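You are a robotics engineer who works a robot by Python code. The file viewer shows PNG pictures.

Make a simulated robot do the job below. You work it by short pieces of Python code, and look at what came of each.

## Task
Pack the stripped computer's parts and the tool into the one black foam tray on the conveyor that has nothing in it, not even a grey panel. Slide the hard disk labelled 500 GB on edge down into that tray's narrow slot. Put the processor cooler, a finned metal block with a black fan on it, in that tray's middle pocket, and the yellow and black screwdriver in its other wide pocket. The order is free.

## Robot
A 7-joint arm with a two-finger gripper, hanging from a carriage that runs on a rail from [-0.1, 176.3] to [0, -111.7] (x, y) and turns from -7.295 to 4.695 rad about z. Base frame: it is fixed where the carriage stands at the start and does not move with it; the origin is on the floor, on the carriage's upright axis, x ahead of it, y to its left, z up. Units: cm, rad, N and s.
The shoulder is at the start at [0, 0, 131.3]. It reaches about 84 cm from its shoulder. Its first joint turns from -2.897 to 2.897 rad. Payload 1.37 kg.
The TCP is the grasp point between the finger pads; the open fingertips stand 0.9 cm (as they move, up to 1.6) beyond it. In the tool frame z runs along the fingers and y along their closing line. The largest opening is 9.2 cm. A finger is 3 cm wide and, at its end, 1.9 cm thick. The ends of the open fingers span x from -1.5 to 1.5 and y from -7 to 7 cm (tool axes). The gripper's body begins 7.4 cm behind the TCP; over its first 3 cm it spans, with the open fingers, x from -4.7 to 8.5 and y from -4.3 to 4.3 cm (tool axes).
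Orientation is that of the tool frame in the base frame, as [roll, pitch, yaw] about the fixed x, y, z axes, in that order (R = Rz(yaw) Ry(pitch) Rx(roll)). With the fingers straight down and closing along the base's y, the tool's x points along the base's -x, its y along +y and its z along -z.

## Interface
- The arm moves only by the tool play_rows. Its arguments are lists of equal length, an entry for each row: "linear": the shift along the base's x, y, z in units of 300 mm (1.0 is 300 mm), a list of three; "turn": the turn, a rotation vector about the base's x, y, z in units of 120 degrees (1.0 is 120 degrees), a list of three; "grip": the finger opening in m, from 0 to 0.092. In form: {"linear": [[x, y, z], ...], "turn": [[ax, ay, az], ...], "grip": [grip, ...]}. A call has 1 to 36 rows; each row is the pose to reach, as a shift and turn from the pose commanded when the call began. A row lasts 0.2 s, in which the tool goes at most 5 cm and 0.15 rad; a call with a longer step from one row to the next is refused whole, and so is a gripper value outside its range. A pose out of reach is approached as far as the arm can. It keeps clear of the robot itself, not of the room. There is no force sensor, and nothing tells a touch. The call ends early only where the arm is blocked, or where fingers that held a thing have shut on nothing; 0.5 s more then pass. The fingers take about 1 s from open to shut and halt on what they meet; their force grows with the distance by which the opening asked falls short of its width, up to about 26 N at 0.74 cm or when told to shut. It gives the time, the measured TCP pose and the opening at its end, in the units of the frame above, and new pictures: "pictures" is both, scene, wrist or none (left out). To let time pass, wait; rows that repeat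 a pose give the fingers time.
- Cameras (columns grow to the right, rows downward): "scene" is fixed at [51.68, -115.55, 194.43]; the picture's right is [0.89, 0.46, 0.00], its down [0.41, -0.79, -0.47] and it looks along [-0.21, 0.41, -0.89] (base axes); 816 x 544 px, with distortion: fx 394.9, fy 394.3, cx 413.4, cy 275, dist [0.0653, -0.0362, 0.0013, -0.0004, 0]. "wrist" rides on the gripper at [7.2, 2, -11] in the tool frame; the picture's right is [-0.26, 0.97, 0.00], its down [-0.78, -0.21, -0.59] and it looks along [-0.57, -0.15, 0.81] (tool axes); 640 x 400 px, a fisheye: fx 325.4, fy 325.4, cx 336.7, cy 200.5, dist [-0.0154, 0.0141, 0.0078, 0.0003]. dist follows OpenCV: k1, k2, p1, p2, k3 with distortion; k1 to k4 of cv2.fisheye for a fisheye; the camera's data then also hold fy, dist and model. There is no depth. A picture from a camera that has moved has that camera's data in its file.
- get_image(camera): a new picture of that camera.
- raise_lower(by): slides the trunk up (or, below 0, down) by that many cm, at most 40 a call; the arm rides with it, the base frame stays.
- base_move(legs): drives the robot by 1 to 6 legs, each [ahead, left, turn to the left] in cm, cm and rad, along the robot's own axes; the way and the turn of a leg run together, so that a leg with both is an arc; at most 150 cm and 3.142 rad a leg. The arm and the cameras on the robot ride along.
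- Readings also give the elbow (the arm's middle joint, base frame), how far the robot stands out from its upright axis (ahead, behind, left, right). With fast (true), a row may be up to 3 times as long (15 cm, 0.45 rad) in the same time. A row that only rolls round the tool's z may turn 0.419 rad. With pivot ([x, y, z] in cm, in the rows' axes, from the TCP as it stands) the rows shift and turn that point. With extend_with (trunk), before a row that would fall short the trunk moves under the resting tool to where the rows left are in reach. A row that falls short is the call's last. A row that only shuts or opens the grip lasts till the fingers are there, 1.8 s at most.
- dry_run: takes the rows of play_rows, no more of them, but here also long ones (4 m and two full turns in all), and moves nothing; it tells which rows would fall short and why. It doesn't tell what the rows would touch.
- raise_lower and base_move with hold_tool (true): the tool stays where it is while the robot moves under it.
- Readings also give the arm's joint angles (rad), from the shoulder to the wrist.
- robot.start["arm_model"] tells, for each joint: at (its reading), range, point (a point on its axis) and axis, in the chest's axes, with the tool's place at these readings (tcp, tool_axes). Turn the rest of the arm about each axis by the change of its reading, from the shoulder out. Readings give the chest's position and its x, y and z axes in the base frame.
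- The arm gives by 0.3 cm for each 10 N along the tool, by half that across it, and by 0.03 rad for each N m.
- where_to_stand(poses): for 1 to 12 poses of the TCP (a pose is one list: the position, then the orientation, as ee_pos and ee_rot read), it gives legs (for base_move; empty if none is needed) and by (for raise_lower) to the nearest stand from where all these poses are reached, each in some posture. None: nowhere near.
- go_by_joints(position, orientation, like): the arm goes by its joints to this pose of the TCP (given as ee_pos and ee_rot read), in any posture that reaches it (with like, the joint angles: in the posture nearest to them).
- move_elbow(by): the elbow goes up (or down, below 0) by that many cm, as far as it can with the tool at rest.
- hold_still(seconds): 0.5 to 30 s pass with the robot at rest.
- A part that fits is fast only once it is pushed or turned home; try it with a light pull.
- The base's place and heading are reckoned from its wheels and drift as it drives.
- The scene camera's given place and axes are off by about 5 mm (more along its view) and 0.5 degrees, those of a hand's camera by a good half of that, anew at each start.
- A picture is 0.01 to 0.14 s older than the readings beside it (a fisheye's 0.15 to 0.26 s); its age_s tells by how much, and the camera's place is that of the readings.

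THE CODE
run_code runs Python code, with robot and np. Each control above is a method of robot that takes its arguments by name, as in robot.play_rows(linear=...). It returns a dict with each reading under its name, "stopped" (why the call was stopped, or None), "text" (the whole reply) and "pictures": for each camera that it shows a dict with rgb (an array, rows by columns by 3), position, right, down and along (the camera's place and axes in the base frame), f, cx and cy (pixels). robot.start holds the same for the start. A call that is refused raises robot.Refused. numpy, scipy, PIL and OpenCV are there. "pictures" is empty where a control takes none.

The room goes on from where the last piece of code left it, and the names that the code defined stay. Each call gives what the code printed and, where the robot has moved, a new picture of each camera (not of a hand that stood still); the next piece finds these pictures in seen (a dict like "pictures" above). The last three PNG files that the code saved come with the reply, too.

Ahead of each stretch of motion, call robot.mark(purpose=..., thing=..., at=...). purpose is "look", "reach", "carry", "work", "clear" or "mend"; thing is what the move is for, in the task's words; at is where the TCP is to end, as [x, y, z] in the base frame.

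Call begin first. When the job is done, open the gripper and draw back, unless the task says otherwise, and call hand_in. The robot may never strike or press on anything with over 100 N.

Request:
begin()

```text
The code runs in /workdir/runs/start0.
clock: 0.0
ee_pos: [36.73, -22.76, 106.19]
ee_rot: [-3.141, 0.0, 3.14]
opening: 9.14
joint angles: [0.414, -0.044, 1.618, 0.435, 0.0, -2.011, -0.414]
elbow: [13.35, -5.86, 119.58]
trunk travel left (down, up): [-35.2, 30.8]
robot x, y, heading: [0.02, -0.04, 0.004]
stands out: [44.0, 9.4, 9.4, 29.8]
chest position: [0.1, -0.1, 131.2]
chest axes: [[1.0, 0.0, 0.0], [0.0, 1.0, 0.0], [0.0, 0.0, 1.0]]
at 0 s; pictures: scene, wrist
```

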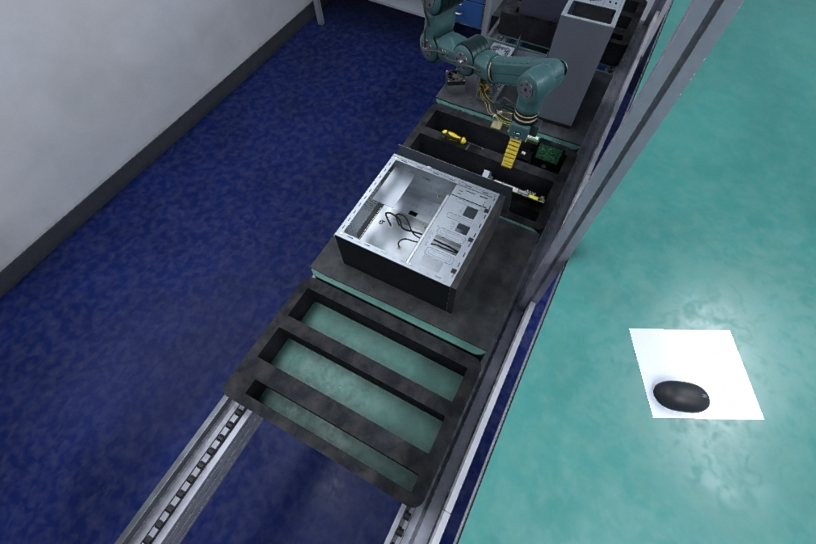

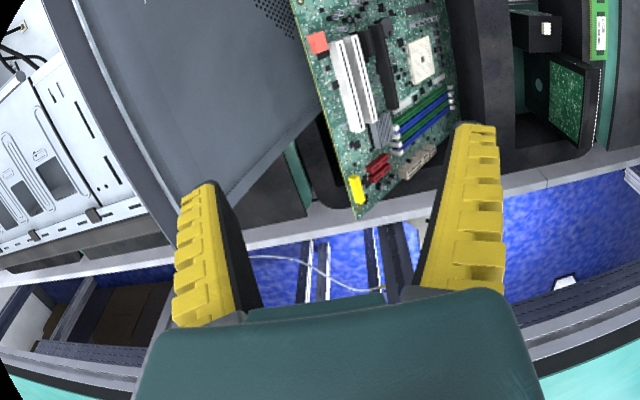

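```python
import cv2, json
from PIL import Image
s=robot.start
print({k:(v if k not in('pictures',) else None) for k,v in s.items()})
for c,p in s['pictures'].items():
    print(c,{k:v for k,v in p.items() if k!='rgb'})
im=s['pictures']['scene']['rgb']
def crop(im,x0,y0,x1,y1,k,name,gamma=1.0):
    c=im[y0:y1,x0:x1].astype(np.float32)/255
    c=(c**gamma*255).astype(np.uint8)
    c=cv2.resize(c,None,fx=k,fy=k,interpolation=cv2.INTER_CUBIC)
    Image.fromarray(c).save(name)
crop(im,380,0,680,240,4,'a.png',0.7)
crop(im,200,250,520,530,3,'b.png',0.7)
crop(s['pictures']['wrist']['rgb'],0,0,640,400,2,'c.png',0.8)
```

```text
{'stopped': None, 'text': 'clock: 0.0\nee_pos: [36.73, -22.76, 106.19]\nee_rot: [-3.141, 0.0, 3.14]\nopening: 9.14\njoint angles: [0.414, -0.044, 1.618, 0.435, 0.0, -2.011, -0.414]\nelbow: [13.35, -5.86, 119.58]\ntrunk travel left (down, up): [-35.2, 30.8]\nrobot x, y, heading: [0.02, -0.04, 0.004]\nstands out: [44.0, 9.4, 9.4, 29.8]\nchest position: [0.1, -0.1, 131.2]\nchest axes: [[1.0, 0.0, 0.0], [0.0, 1.0, 0.0], [0.0, 0.0, 1.0]]', 'clock': 0.0, 'ee_pos': [36.73, -22.76, 106.19], 'ee_rot': [-3.141, 0.0, 3.14], 'opening': 9.14, 'joint angles': [0.414, -0.044, 1.618, 0.435, 0.0, -2.011, -0.414], 'elbow': [13.35, -5.86, 119.58], 'trunk travel left (down, up)': [-35.2, 30.8], 'robot x, y, heading': [0.02, -0.04, 0.004], 'stands out': [44.0, 9.4, 9.4, 29.8], 'chest position': [0.1, -0.1, 131.2], 'chest axes': [[1.0, 0.0, 0.0], [0.0, 1.0, 0.0], [0.0, 0.0, 1.0]], 'pictures': None, 'arm_model': {'at': [0.41329, -0.04346, 1.61809, 0.43529, -0.00017, -2.0101, -0.41329], 'range': [[-2.86234, 2.86234], [-1.15192, 2.16421], [-0.45379, 1.65806], [0.03491, 2.56563], [-2.86234, 2.86234], [-2.00713, 2.00713], [-3.00197, 3.00197]], 'point': [[0.0, 0.0, 9.83], [0.0, 0.0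, 0.0], [-0.62, 0.27, -15.57], [13.64, -5.98, -12.0], [22.73, -9.97, -11.22], [36.72, -22.7, -2.79], [36.72, -22.7, -9.79]], 'axis': [[0.0, 0.0, -1.0], [-0.4017, -0.9158, 0.0], [-0.4017, -0.9158, 0.0], [-0.4017, -0.9158, 0.0], [0.8289, -0.3636, 0.4252], [-0.4017, -0.9158, 0.0001], [-0.0001, 0.0, -1.0]], 'slides': [False, False, False, False, False, False, False], 'tcp': [36.72, -22.7, -25.09], 'tool_axes': [[-1.0, 0.0, 0.0001], [0.0, 1.0, 0.0], [-0.0001, 0.0, -1.0]]}}
scene {'position': array([  51.68, -115.55,  194.43]), 'right': array([0.8873, 0.4611, 0.    ]), 'down': array([ 0.4083, -0.7856, -0.465 ]), 'along': array([-0.2144,  0.4126, -0.8853]), 'f': 394.9, 'cx': 413.4, 'cy': 275.0, 'fy': 394.3, 'dist': array([ 0.0653, -0.0362,  0.0013, -0.0004,  0.    ]), 'model': 'radial', 'age_s': 0.049}
wrist {'position': array([ 29.42, -20.75, 117.29]), 'right': array([ 2.615e-01,  9.652e-01, -2.000e-04]), 'down': array([ 0.7801, -0.2113,  0.5889]), 'along': array([ 0.5683, -0.1541, -0.8083]), 'f': 325.4, 'cx': 336.7, 'cy': 200.5, 'fy': 325.4, 'dist': array([-0.0154,  0.0141,  0.0078,  0.0003]), 'model': 'fisheye', 'age_s': 0.204}
at 0 s; pictures: a.png, b.png, c.png
```

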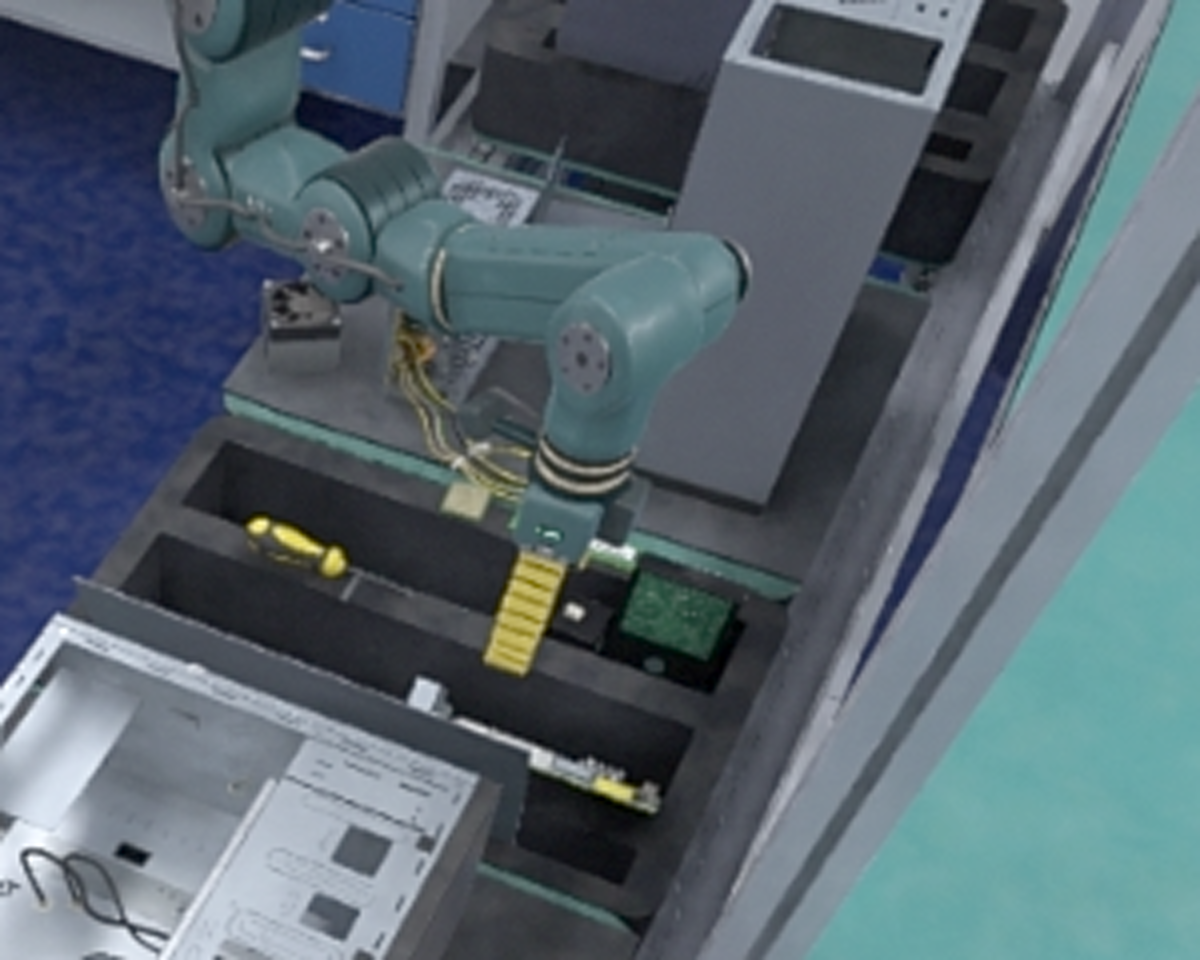

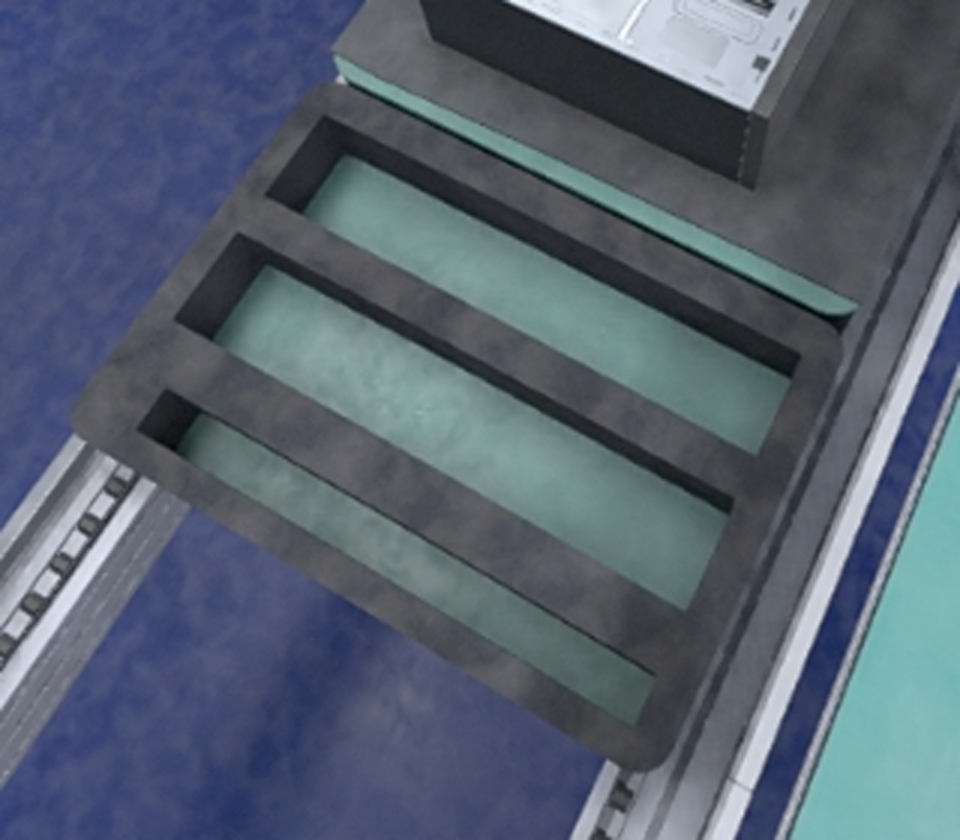

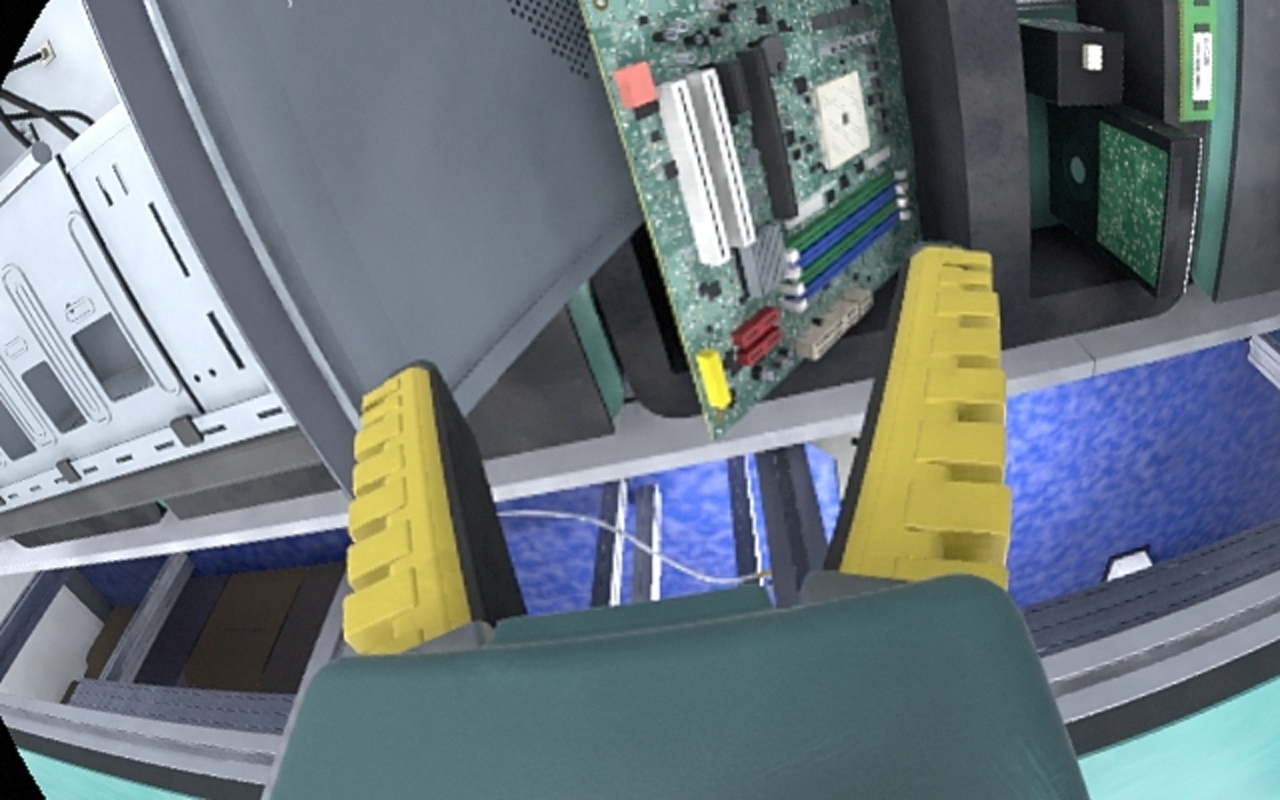

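```python
from scipy.spatial.transform import Rotation as Rot
def K(p): return np.array([[p['f'],0,p['cx']],[0,p.get('fy',p['f']),p['cy']],[0,0,1.]])
def Rc(p): return np.array([p['right'],p['down'],p['along']]).T
def ray(p,u,v):
    pt=np.array([[[u,v]]],float)
    if p['model']=='fisheye':
        x=(u-p['cx'])/p['f']; y=(v-p['cy'])/p['fy']; td=np.hypot(x,y); k=p['dist']; t=td
        for _ in range(30):
            t=t-(t*(1+k[0]*t**2+k[1]*t**4+k[2]*t**6+k[3]*t**8)-td)/(1+3*k[0]*t**2+5*k[1]*t**4+7*k[2]*t**6+9*k[3]*t**8)
        d=np.array([np.sin(t)*x/max(td,1e-9),np.sin(t)*y/max(td,1e-9),np.cos(t)])
    else:
        n=cv2.undistortPoints(pt,K(p),np.array(p['dist']))[0,0]; d=np.array([n[0],n[1],1.])
    d=Rc(p)@d; return d/np.linalg.norm(d)
def onz(p,u,v,z):
    d=ray(p,u,v); o=np.array(p['position']); return o+d*(z-o[2])/d[2]
def onplane(p,u,v,ax,val):
    d=ray(p,u,v); o=np.array(p['position']); return o+d*(val-o[ax])/d[ax]
def proj(p,X):
    X=np.atleast_2d(np.array(X,float)); c=(X-np.array(p['position']))@Rc(p)
    if p['model']=='fisheye':
        r=np.hypot(c[:,0],c[:,1]); t=np.arctan2(r,c[:,2]); k=p['dist']
        td=t*(1+k[0]*t**2+k[1]*t**4+k[2]*t**6+k[3]*t**8)
        return np.c_[p['cx']+p['f']*td*c[:,0]/r,p['cy']+p['fy']*td*c[:,1]/r]
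    return cv2.projectPoints(c,np.zeros(3),np.zeros(3),K(p),np.array(p['dist']))[0][:,0]
def tri(*obs):
    A=np.zeros((3,3));b=np.zeros(3)
    for p,u,v in obs:
        d=ray(p,u,v);M=np.eye(3)-np.outer(d,d);A+=M;b+=M@np.array(p['position'])
    X=np.linalg.solve(A,b)
    return X.round(2),[float(np.linalg.norm(np.cross(X-np.array(p['position']),ray(p,u,v))).round(2)) for p,u,v in obs]
def cropg(im,x0,y0,x1,y1,k,name,gamma=0.7,step=10):
    c=im[y0:y1,x0:x1].astype(np.float32)/255
    c=(c**gamma*255).astype(np.uint8)
    c=cv2.resize(c,None,fx=k,fy=k,interpolation=cv2.INTER_CUBIC).copy()
    for x in range((x0//step+1)*step,x1,step):
        X=int((x-x0+.5)*k); cv2.line(c,(X,0),(X,8),(255,0,0),1); cv2.putText(c,str(x),(X-12,20),0,0.38,(255,255,0),1)
        for y in range((y0//step+1)*step,y1,step):
            cv2.circle(c,(X,int((y-y0+.5)*k)),1,(255,0,0),-1)
    for y in range((y0//step+1)*step,y1,step):
        Y=int((y-y0+.5)*k); cv2.line(c,(0,Y),(8,Y),(255,0,0),1); cv2.putText(c,str(y),(10,Y+4),0,0.38,(255,255,0),1)
    Image.fromarray(c).save(name)
S0=s['pictures']['scene']; W0=s['pictures']['wrist']
# average several scene frames for less grain
fr=[robot.get_image(camera='scene')['pictures']['scene']['rgb'].astype(np.float32) for _ in range(6)]
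Savg=np.mean(fr,0).astype(np.uint8)
print(np.std(fr,0).mean())
cropg(Savg,480,110,590,220,9,'a.png')
cropg(Savg,420,40,530,160,9,'b.png')
cropg(W0['rgb'],480,0,640,180,6,'c.png')
# yellow connector
print(tri((S0,533,198),(W0,356,190)))
print(tri((S0,523.5,152.5),(W0,546,28.5)))
```

```text
0.6820651
(array([ 47.98, -23.56,  90.23]), [0.28, 0.28])
(array([36.97,  3.85, 80.84]), [0.29, 0.29])
at 0 s; pictures: a.png, b.png, c.png
```

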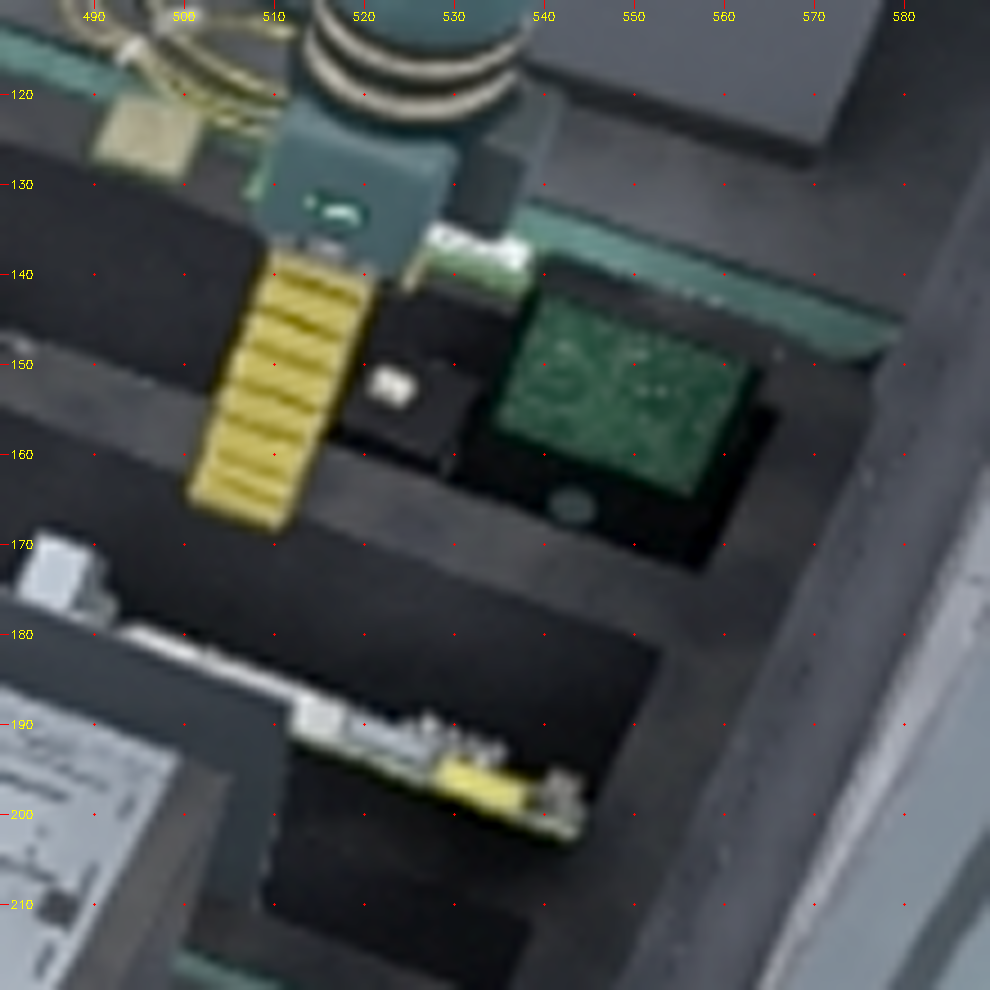

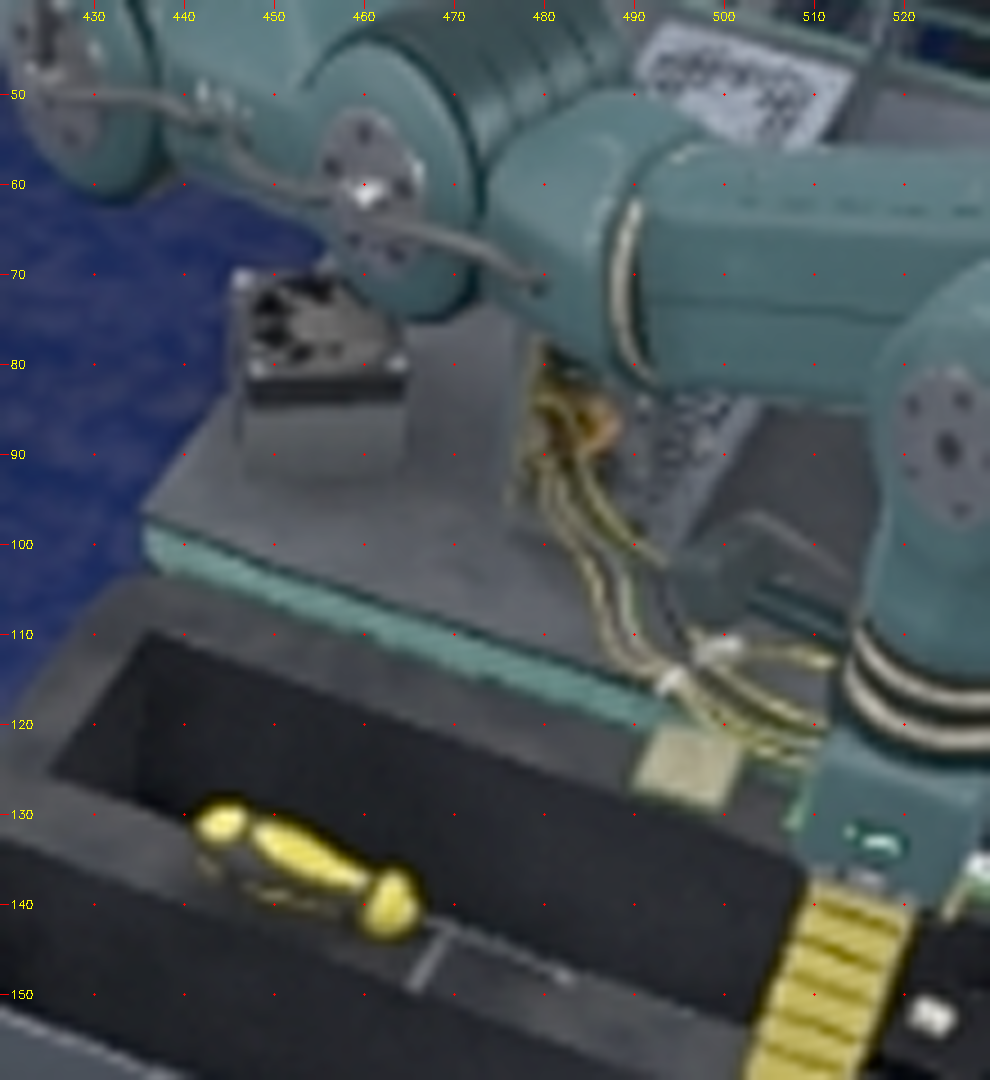

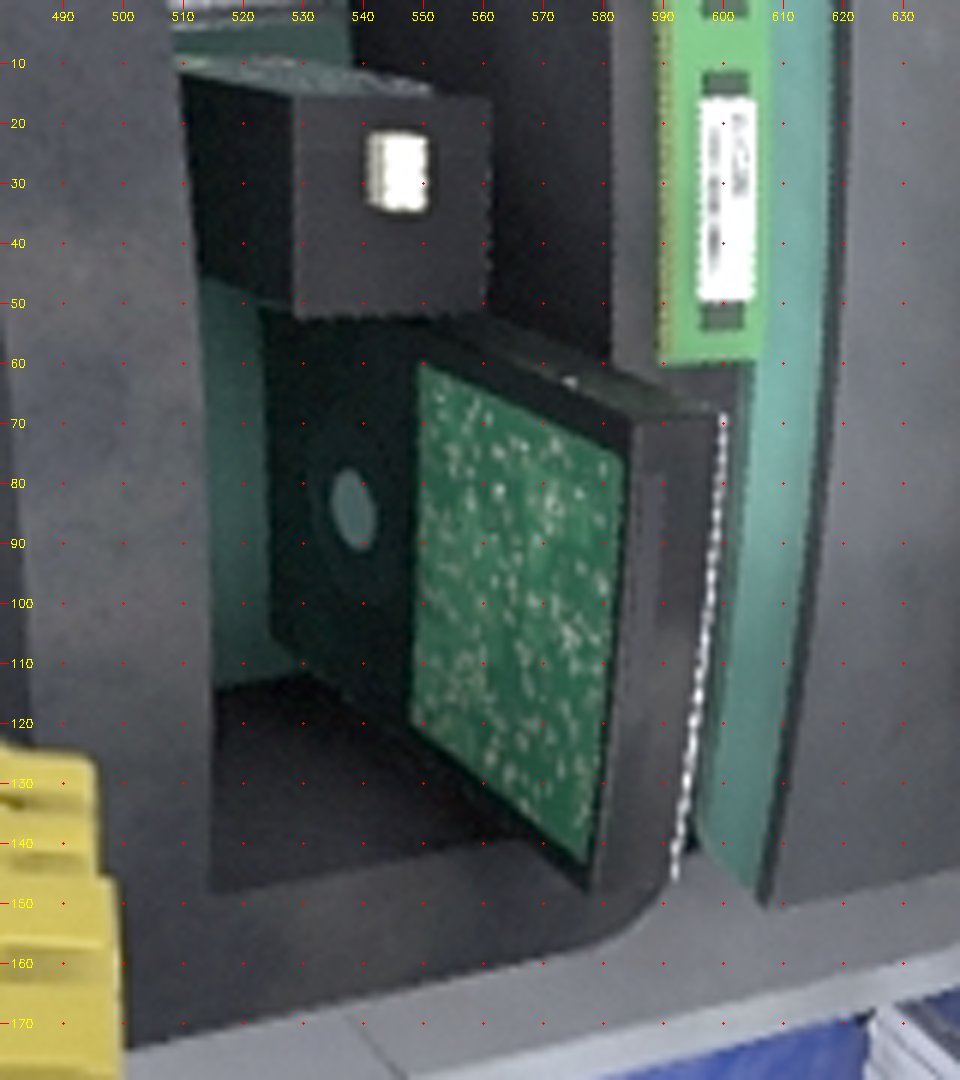

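```python
print('pcb TL',tri((S0,540.5,142),(W0,583.5,75.5)))
print('pcb TR',tri((S0,562.5,149.5),(W0,577,143.5)))
print('pcb BR',tri((S0,556,165),(W0,548,119.5)))
print('pcb BL',tri((S0,534.5,157),(W0,549.5,59.5)))
print('spindle',tri((S0,543,165.7),(W0,538.3,84.5)))
print('pocket corner near',tri((S0,557,173),(W0,514.5,148)))
for z in (76,78,80):
    print(z,[onz(S0,200+u/3-.33,250+v/3-.33,z).round(1)[:2] for u,v in [(325,115),(802,356),(755,456),(266,194),(240,233),(733,499),(686,611),(176,318),(165,389),(655,673),(636,725),(137,429)]])
cropg(Savg,215,260,375,440,6,'a.png')
cropg(Savg,370,330,510,515,6,'b.png')
cropg(Savg,470,0,680,130,6,'c.png')
```

```text
pcb TL (array([41.52,  5.41, 86.62]), [0.27, 0.27])
pcb TR (array([49.9 ,  4.53, 87.47]), [0.22, 0.22])
pcb BR (array([50.1 ,  4.77, 79.65]), [0.11, 0.11])
pcb BL (array([41.43,  5.13, 79.41]), [0.21, 0.21])
spindle (array([45.66,  4.59, 77.23]), [0.24, 0.24])
pocket corner near (array([51.6 , -2.57, 83.1 ]), [0.28, 0.28])
76 [array([ -5.8, -80.8]), array([ 51.9, -81. ]), array([ 51.7, -91.9]), array([ -5.9, -91.4]), array([ -5.7, -96.2]), array([ 51.5, -96.4]), array([  51.8, -107. ]), array([  -5.9, -106.5]), array([  -2.4, -112.6]), array([  51.5, -112.6]), array([  51.9, -116.9]), array([  -2.4, -116.8])]
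78 [array([ -4.8, -81.4]), array([ 51.9, -81.6]), array([ 51.7, -92.3]), array([ -5. , -91.8]), array([ -4.7, -96.5]), array([ 51.5, -96.7]), array([  51.8, -107.1]), array([  -4.9, -106.6]), array([  -1.5, -112.7]), array([  51.5, -112.7]), array([  51.9, -116.9]), array([  -1.5, -116.8])]
80 [array([ -3.8, -81.9]), array([ 51.9, -82.2]), array([ 51.7, -92.7]), array([ -4. , -92.2]), array([ -3.8, -96.9]), array([ 51.5, -97.1]), array([  51.8, -107.3]), array([  -4. , -106.8]), array([  -0.6, -112.7]), array([  51.5, -112.7]), array([  51.9, -116.8]), array([  -0.5, -116.8])]
at 0 s; pictures: a.png, b.png, c.png
```

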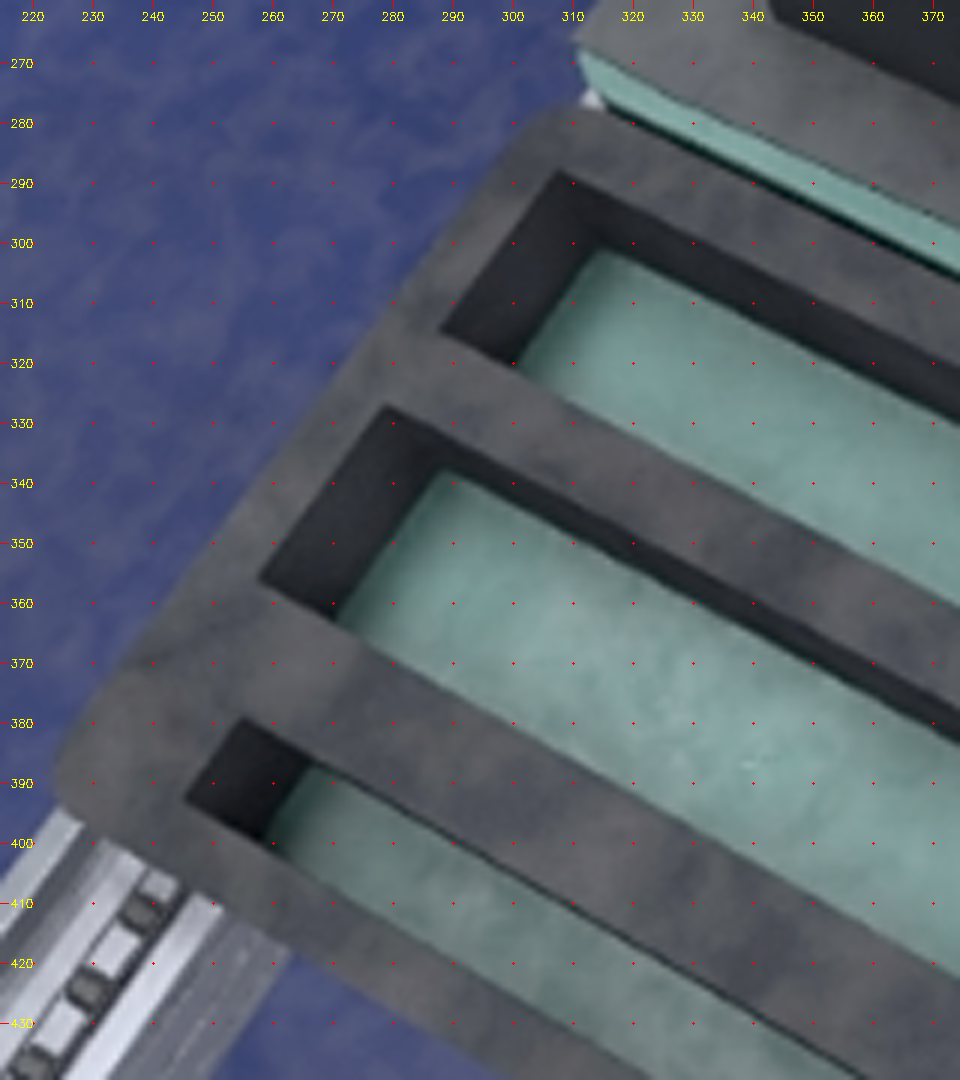

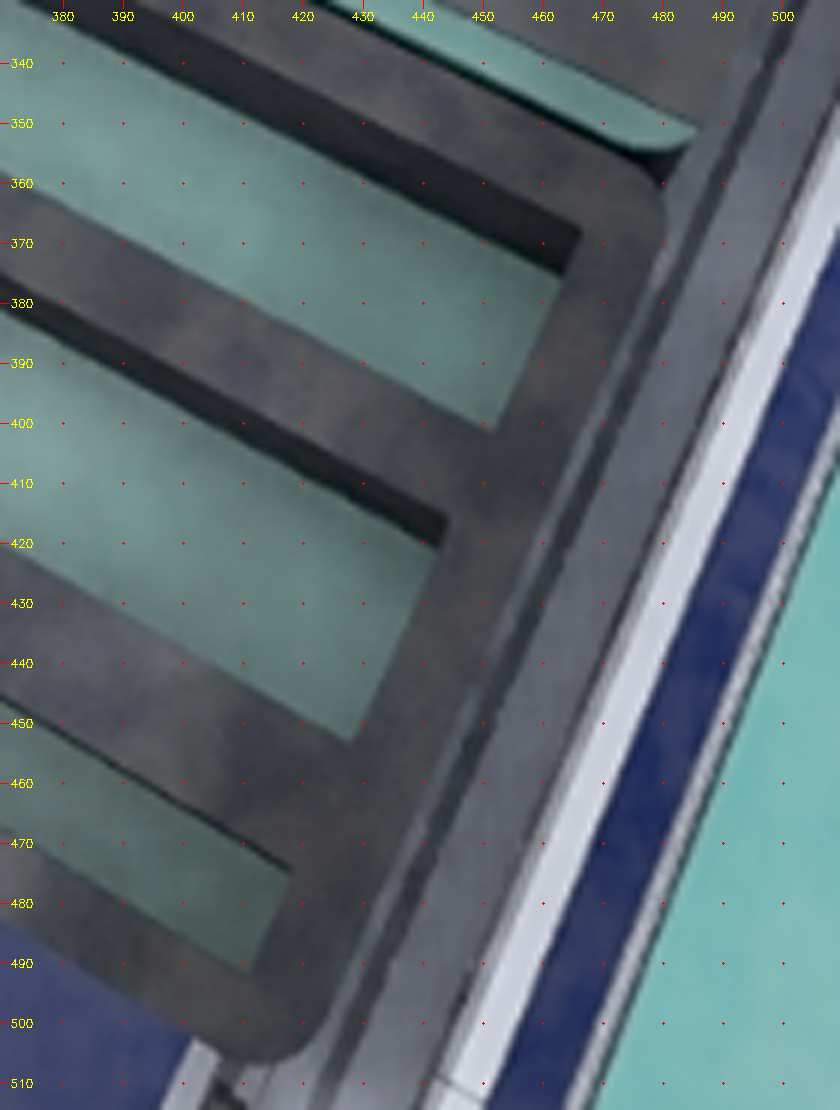

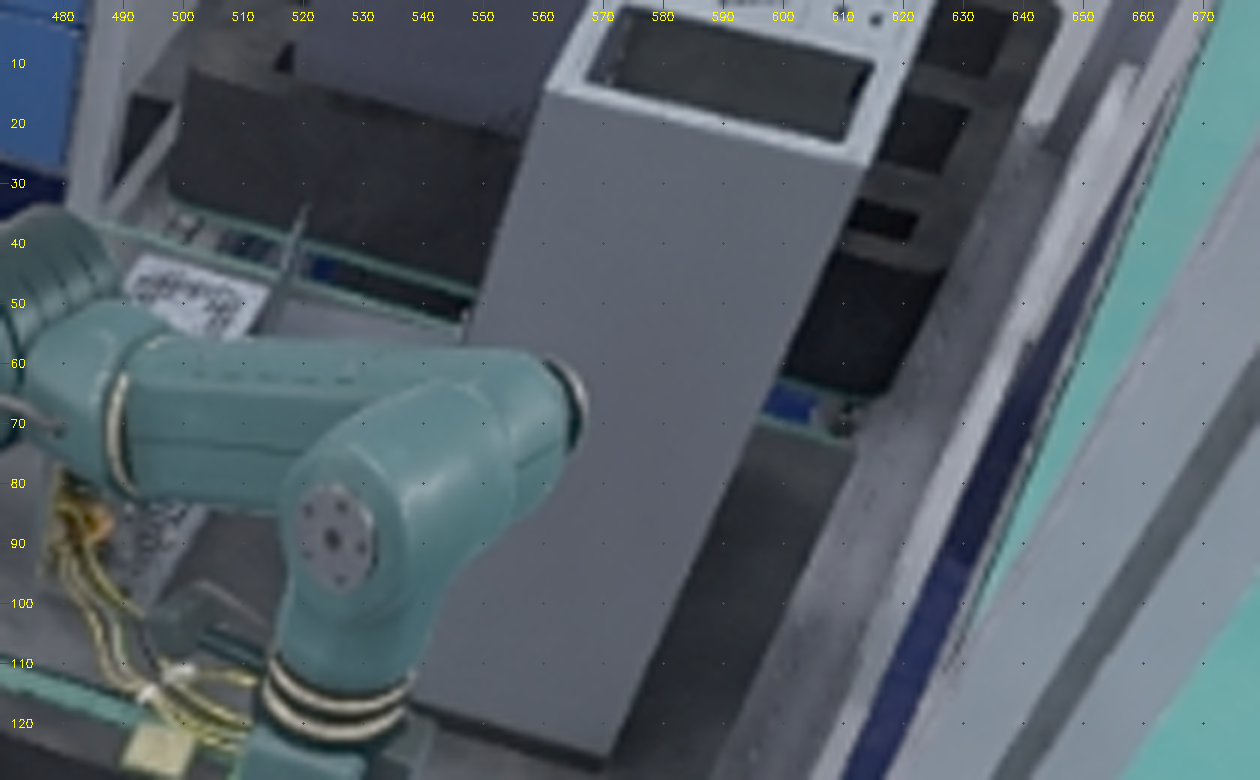

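```python
zt=83
P=lambda *a:print(*[np.round(x,1) if not isinstance(x,str) else x for x in a])
for nm,u,v in [('p3 TL',307.5,287.5),('p3 BL',287.5,314.3),('p3 TR',466.7,368),('p3 BR',451.5,401.5),('p2 TL',279,327),('p2 BL',257.5,356),('p2 TR',444.2,415.5),('p2 BR',428,453.5),('s TL',254.8,379),('s BL',245,392.3),('s TR',418,474.3),('s BR',411,491.5)]:
    P(nm,onz(S0,u,v,zt))
a=onz(S0,307.5,287.5,zt);P('floor',onplane(S0,314.5,300.5,0,a[0]),onplane(S0,314.5,300.5,1,a[1]))
a=onz(S0,279,327,zt);P('floor',onplane(S0,288.3,337,0,a[0]),onplane(S0,288.3,337,1,a[1]))
for nm,u,v in [('t2 p3 TL',436,109.5),('t2 p3 BL',424.5,125.5),('t2 p3 TR',566,155),('t2 p2 TR',553,182),('t2 s TR',538.5,212),('sd butt',441.5,130.5),('sd neck',466,141),('sd tip',484,148.5)]:
    P(nm,onz(S0,u,v,zt), onz(S0,u,v,84.4))
for z in (73,75):
    P('cooler bottom',onz(S0,446.5,92,z),onz(S0,464,92,z))
    P('tower bottom',onz(S0,570,128,z))
    P('pallet corner',onz(S0,435.5,97,z))
    P('case corner',onz(S0,451,312,z))
a=onz(S0,570,128,74);P('tower top',onplane(S0,613.5,27,1,a[1]),onplane(S0,560.5,14.5,1,a[1]))
a=onz(S0,451,312,74);P('case top',onplane(S0,455,288,1,a[1]))
a=onz(S0,464,92,74);P('cooler top',onplane(S0,464.5,80.5,1,a[1]))
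cropg(Savg,380,120,560,250,6,'a.png')
cropg(W0['rgb'],0,0,380,260,3,'b.png',step=20)
cropg(Savg,470,0,816,380,3,'c.png',step=20)
```

```text
p3 TL [ -2.6 -82.8  83. ]
p3 BL [ -2.7 -92.9  83. ]
p3 TR [ 51.7 -83.   83. ]
p3 BR [ 51.7 -93.3  83. ]
p2 TL [ -2.6 -97.4  83. ]
p2 BL [  -2.7 -107.2   83. ]
p2 TR [ 51.5 -97.4  83. ]
p2 BR [  51.7 -107.5   83. ]
s TL [   0.8 -112.7   83. ]
s BL [   0.7 -116.7   83. ]
s TR [  51.6 -112.8   83. ]
s BR [  51.7 -116.9   83. ]
floor [ -2.6 -82.8  73.1] [ -2.6 -82.8  73. ]
floor [ -2.6 -97.2  73.5] [ -2.1 -97.4  74.6]
t2 p3 TL [-2.1  7.8 83. ] [-1.4  6.2 84.4]
t2 p3 BL [-2.2 -2.4 83. ] [-1.5 -3.8 84.4]
t2 p3 TR [51.9  7.8 83. ] [51.9  6.2 84.4]
t2 p2 TR [51.8 -6.8 83. ] [51.8 -8.2 84.4]
t2 s TR [ 51.7 -21.8  83. ] [ 51.7 -23.   84.4]
sd butt [ 4.9 -1.8 83. ] [ 5.5 -3.2 84.4]
sd neck [15.7 -2.5 83. ] [16.2 -3.9 84.4]
sd tip [23.4 -2.9 83. ] [23.8 -4.4 84.4]
cooler bottom [-7.7 31.2 73. ] [-0.6 34.8 73. ]
tower bottom [48.7 34.4 73. ]
pallet corner [-10.6  25.9  73. ]
case corner [ 39.7 -65.5  73. ]
cooler bottom [-6.7 28.7 75. ] [ 0.2 32.3 75. ]
tower bottom [48.7 31.9 75. ]
pallet corner [-9.6 23.6 75. ]
case corner [ 39.9 -66.3  75. ]
tower top [ 48.2  33.1 115.1] [ 30.5  33.1 114.6]
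case top [ 39.4 -65.9  91.7]
cooler top [-0.7 33.5 79.5]
at 0 s; pictures: a.png, b.png, c.png
```

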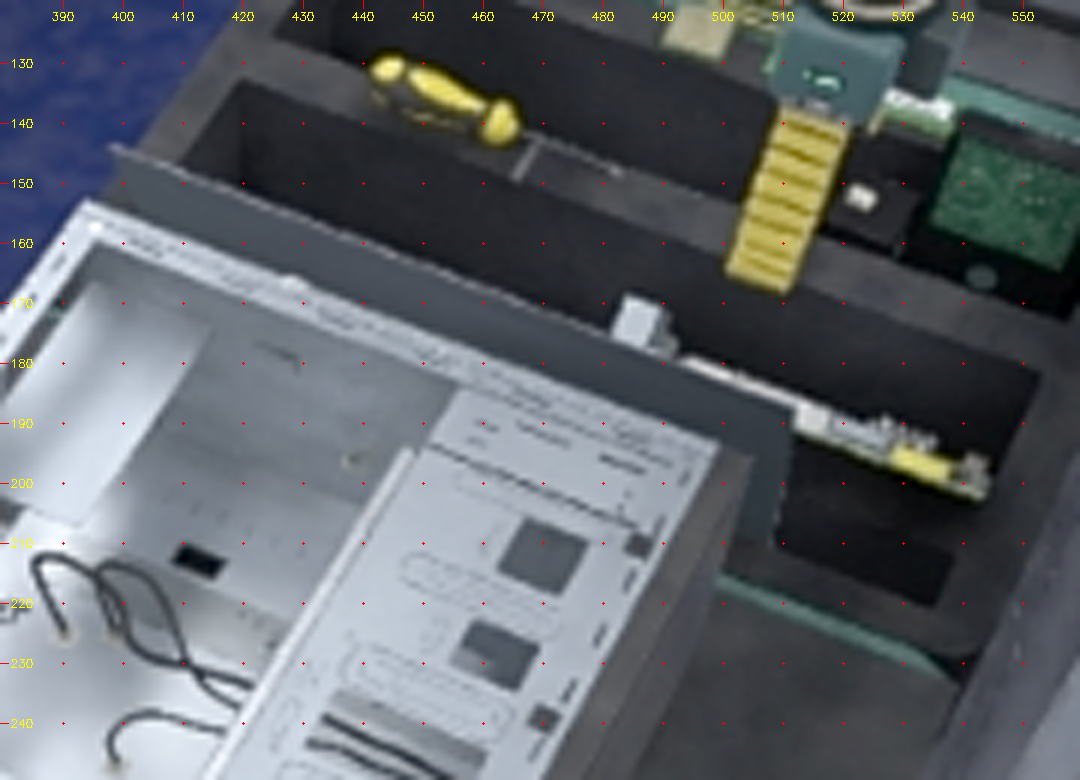

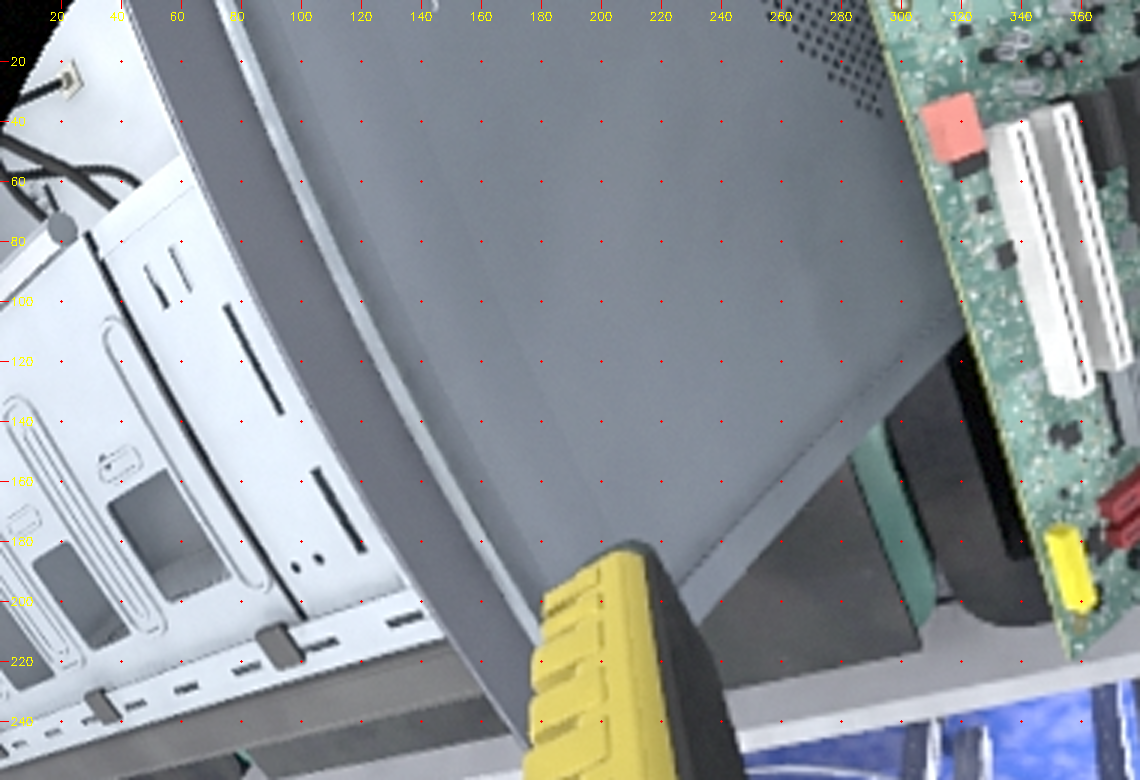

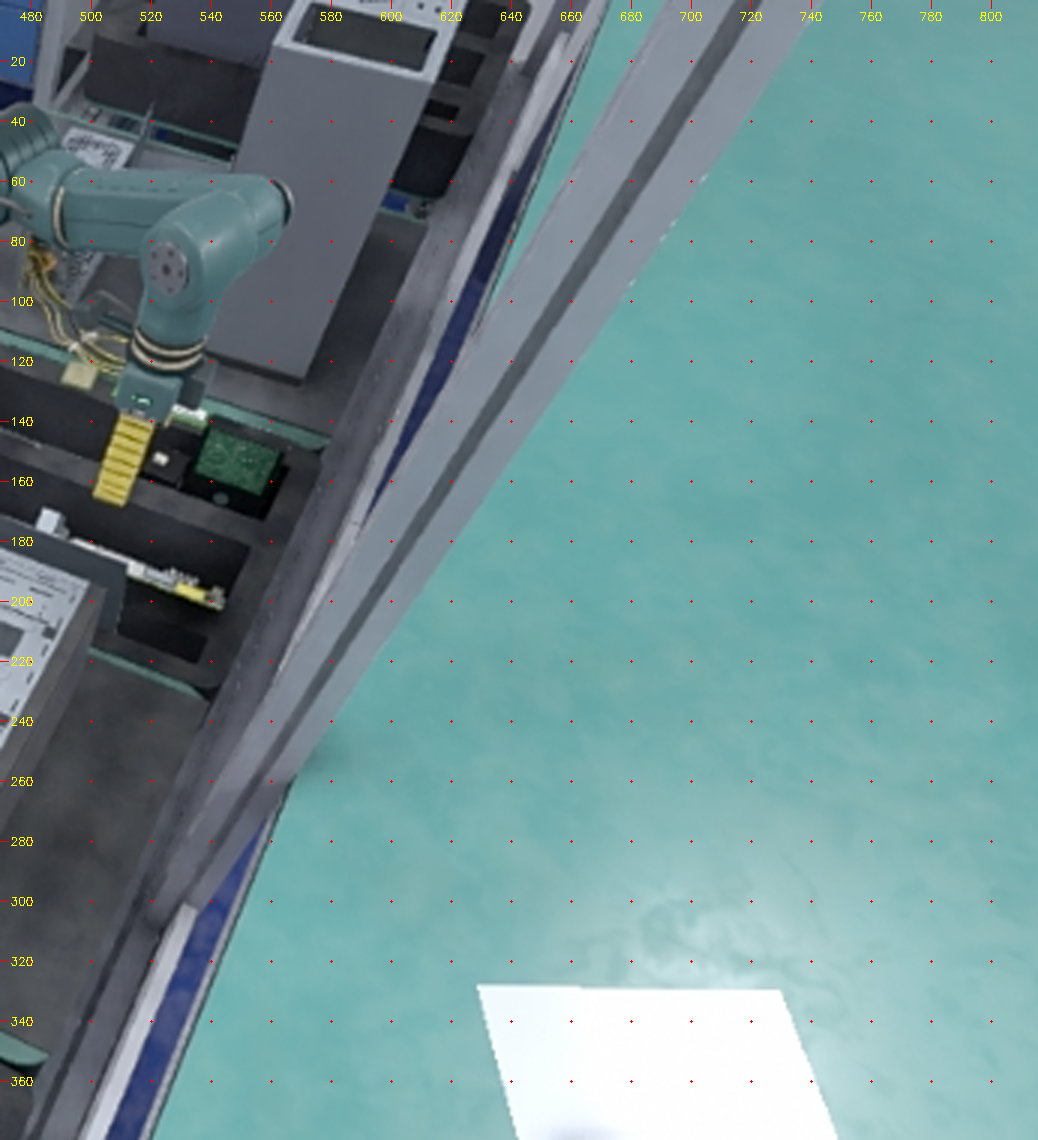

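```python
def line_from(p1,uv1,p2,uv2):
    n1=np.cross(ray(p1,*uv1[0]),ray(p1,*uv1[1])); n2=np.cross(ray(p2,*uv2[0]),ray(p2,*uv2[1]))
    out=[]
    for u,v in uv1:
        d=ray(p1,u,v);o=np.array(p1['position']); t=n2@(np.array(p2['position'])-o)/(n2@d); out.append(o+t*d)
    return np.round(out,1)
print('panel top',line_from(S0,[(397.5,144),(511.5,187.5)],W0,[(42,0),(174,248)]))
print('mb top',line_from(S0,[(493,180),(543.5,203)],W0,[(290,0),(356,218)]))
P('post base',onz(S0,528,305,83))
AM=s['arm_model']
def fk(q,full=False):
    pts=[np.array(p,float) for p in AM['point']]; ax=[np.array(a,float)/np.linalg.norm(a) for a in AM['axis']]
    R=np.eye(3);t=np.zeros(3);out=[]
    for i in range(7):
        out.append(R@pts[i]+t)
        Ri=Rot.from_rotvec(ax[i]*(q[i]-AM['at'][i])).as_matrix()
        t=t+R@(pts[i]-Ri@pts[i]);R=R@Ri
    tcp=R@np.array(AM['tcp'])+t; Rt=R@np.array(AM['tool_axes']).T
    return (tcp,Rt,out) if full else (tcp,Rt)
P(*fk(np.zeros(7),True))
P(*fk(s['joint angles'],True))
for pos,yaw in [([45.7,6,86],np.pi),([9,-4,84.5],np.pi),([-5,35,78],np.pi),([30,-114.7,86],np.pi),([30,-102,80],np.pi)]:
    print(pos,robot.where_to_stand(poses=[pos+[np.pi,0,yaw]])['text'])
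```

```text
panel top [[  3.9 -34.3 103.5]
 [ 41.8 -34.5 103.8]]
mb top [[ 34.  -24.1  92.4]
 [ 51.9 -24.4  91. ]]
post base [ 60.5 -56.7  83. ]
[  0.   -6.  -82.6] [[-1.  0.  0.]
 [ 0.  1.  0.]
 [-0.  0. -1.]] [[  0.    0.    9.8]
 [  0.    0.    0. ]
 [  0.   -0.  -15.6]
 [  3.5   0.  -31.2]
 [ -0.    0.  -40.5]
 [  0.   -6.  -60.3]
 [  0.   -6.  -67.3]]
[ 36.7 -22.7 -25.1] [[-1. -0. -0.]
 [-0.  1.  0.]
 [ 0.  0. -1.]] [[  0.    0.    9.8]
 [  0.    0.    0. ]
 [ -0.6   0.3 -15.6]
 [ 13.6  -6.  -12. ]
 [ 22.7 -10.  -11.2]
 [ 36.7 -22.7  -2.8]
 [ 36.7 -22.7  -9.8]]
[45.7, 6, 86] legs: []
by: -10.0
[9, -4, 84.5] legs: []
by: 0.0
[-5, 35, 78] legs: []
by: 0.0
[30, -114.7, 86] legs: [[0.03, -82.46, 0.0]]
by: 0.0
[30, -102, 80] legs: [[0.03, -67.46, 0.0]]
by: -10.0
at 0 s; pictures: scene, wrist
```

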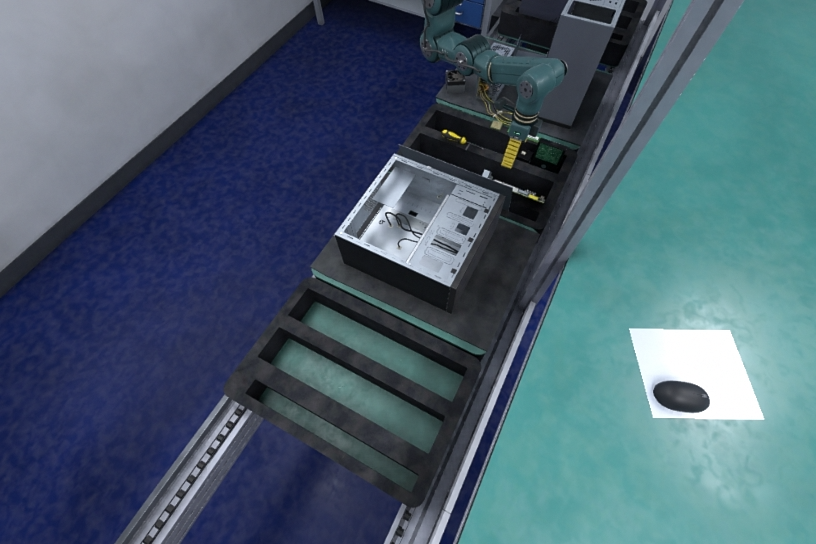

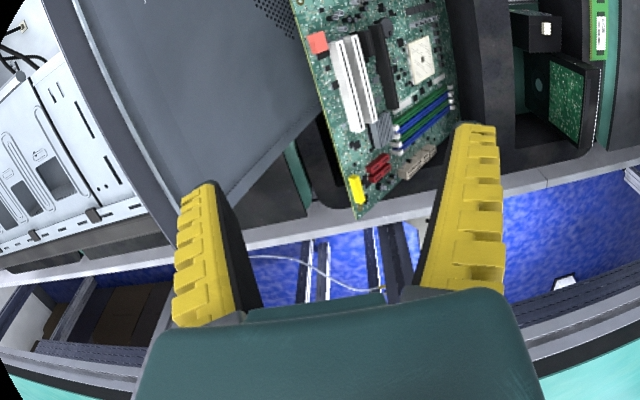

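```python
rg=np.array(AM['range'])
_,_,p0=fk(np.zeros(7),True)
L=[np.array(p0[2]-p0[1])[[0,2]],np.array(p0[3]-p0[2])[[0,2]],np.array(p0[5]-p0[3])[[0,2]]]
def r2(a,v): return np.stack([np.cos(a)*v[0]-np.sin(a)*v[1],np.sin(a)*v[0]+np.cos(a)*v[1]],-1)
g=np.stack(np.meshgrid(*[np.linspace(rg[i,0],rg[i,1],70) for i in (1,2,3)],indexing='ij'),-1).reshape(-1,3)
g=g[np.abs(g.sum(1))<2.0]
w=r2(g[:,0],L[0])+r2(g[:,:2].sum(1),L[1])+r2(g.sum(1),L[2])
rr=np.sign(w[:,0])*np.hypot(w[:,0],6); zz=w[:,1]-22.3+131.3
for r in range(10,62,4):
    m=np.abs(rr-r)<0.5
    if m.any(): print(r,zz[m].min().round(1),zz[m].max().round(1))
print(robot.dry_run(linear=[[(45.7-36.7)/30,(6+22.8)/30,(86-106.2)/30]],turn=[[0,0,0]],grip=[0.09])['text'])
print(robot.dry_run(linear=[[(10-36.7)/30,(-4+22.8)/30,(84.5-106.2)/30]],turn=[[0,0,0]],grip=[0.09])['text'])
```

```text
10 48.6 95.9
14 49.4 95.4
18 50.4 95.0
22 51.7 97.0
26 53.4 99.0
30 55.5 98.2
34 57.9 99.7
38 60.7 101.7
42 64.1 104.9
46 68.2 111.5
50 73.1 113.9
54 79.3 135.5
58 88.3 129.6
every row is in reach
would fall short: row 1 (row 1: joint 3, 6 at its end (1 is at the shoulder); short by 35.6 cm and 0.0 rad; another posture of the arm reaches the last pose; with extend_with the robot looks for a place from which the rows are in reach)
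at 0 s; pictures: scene, wrist
```

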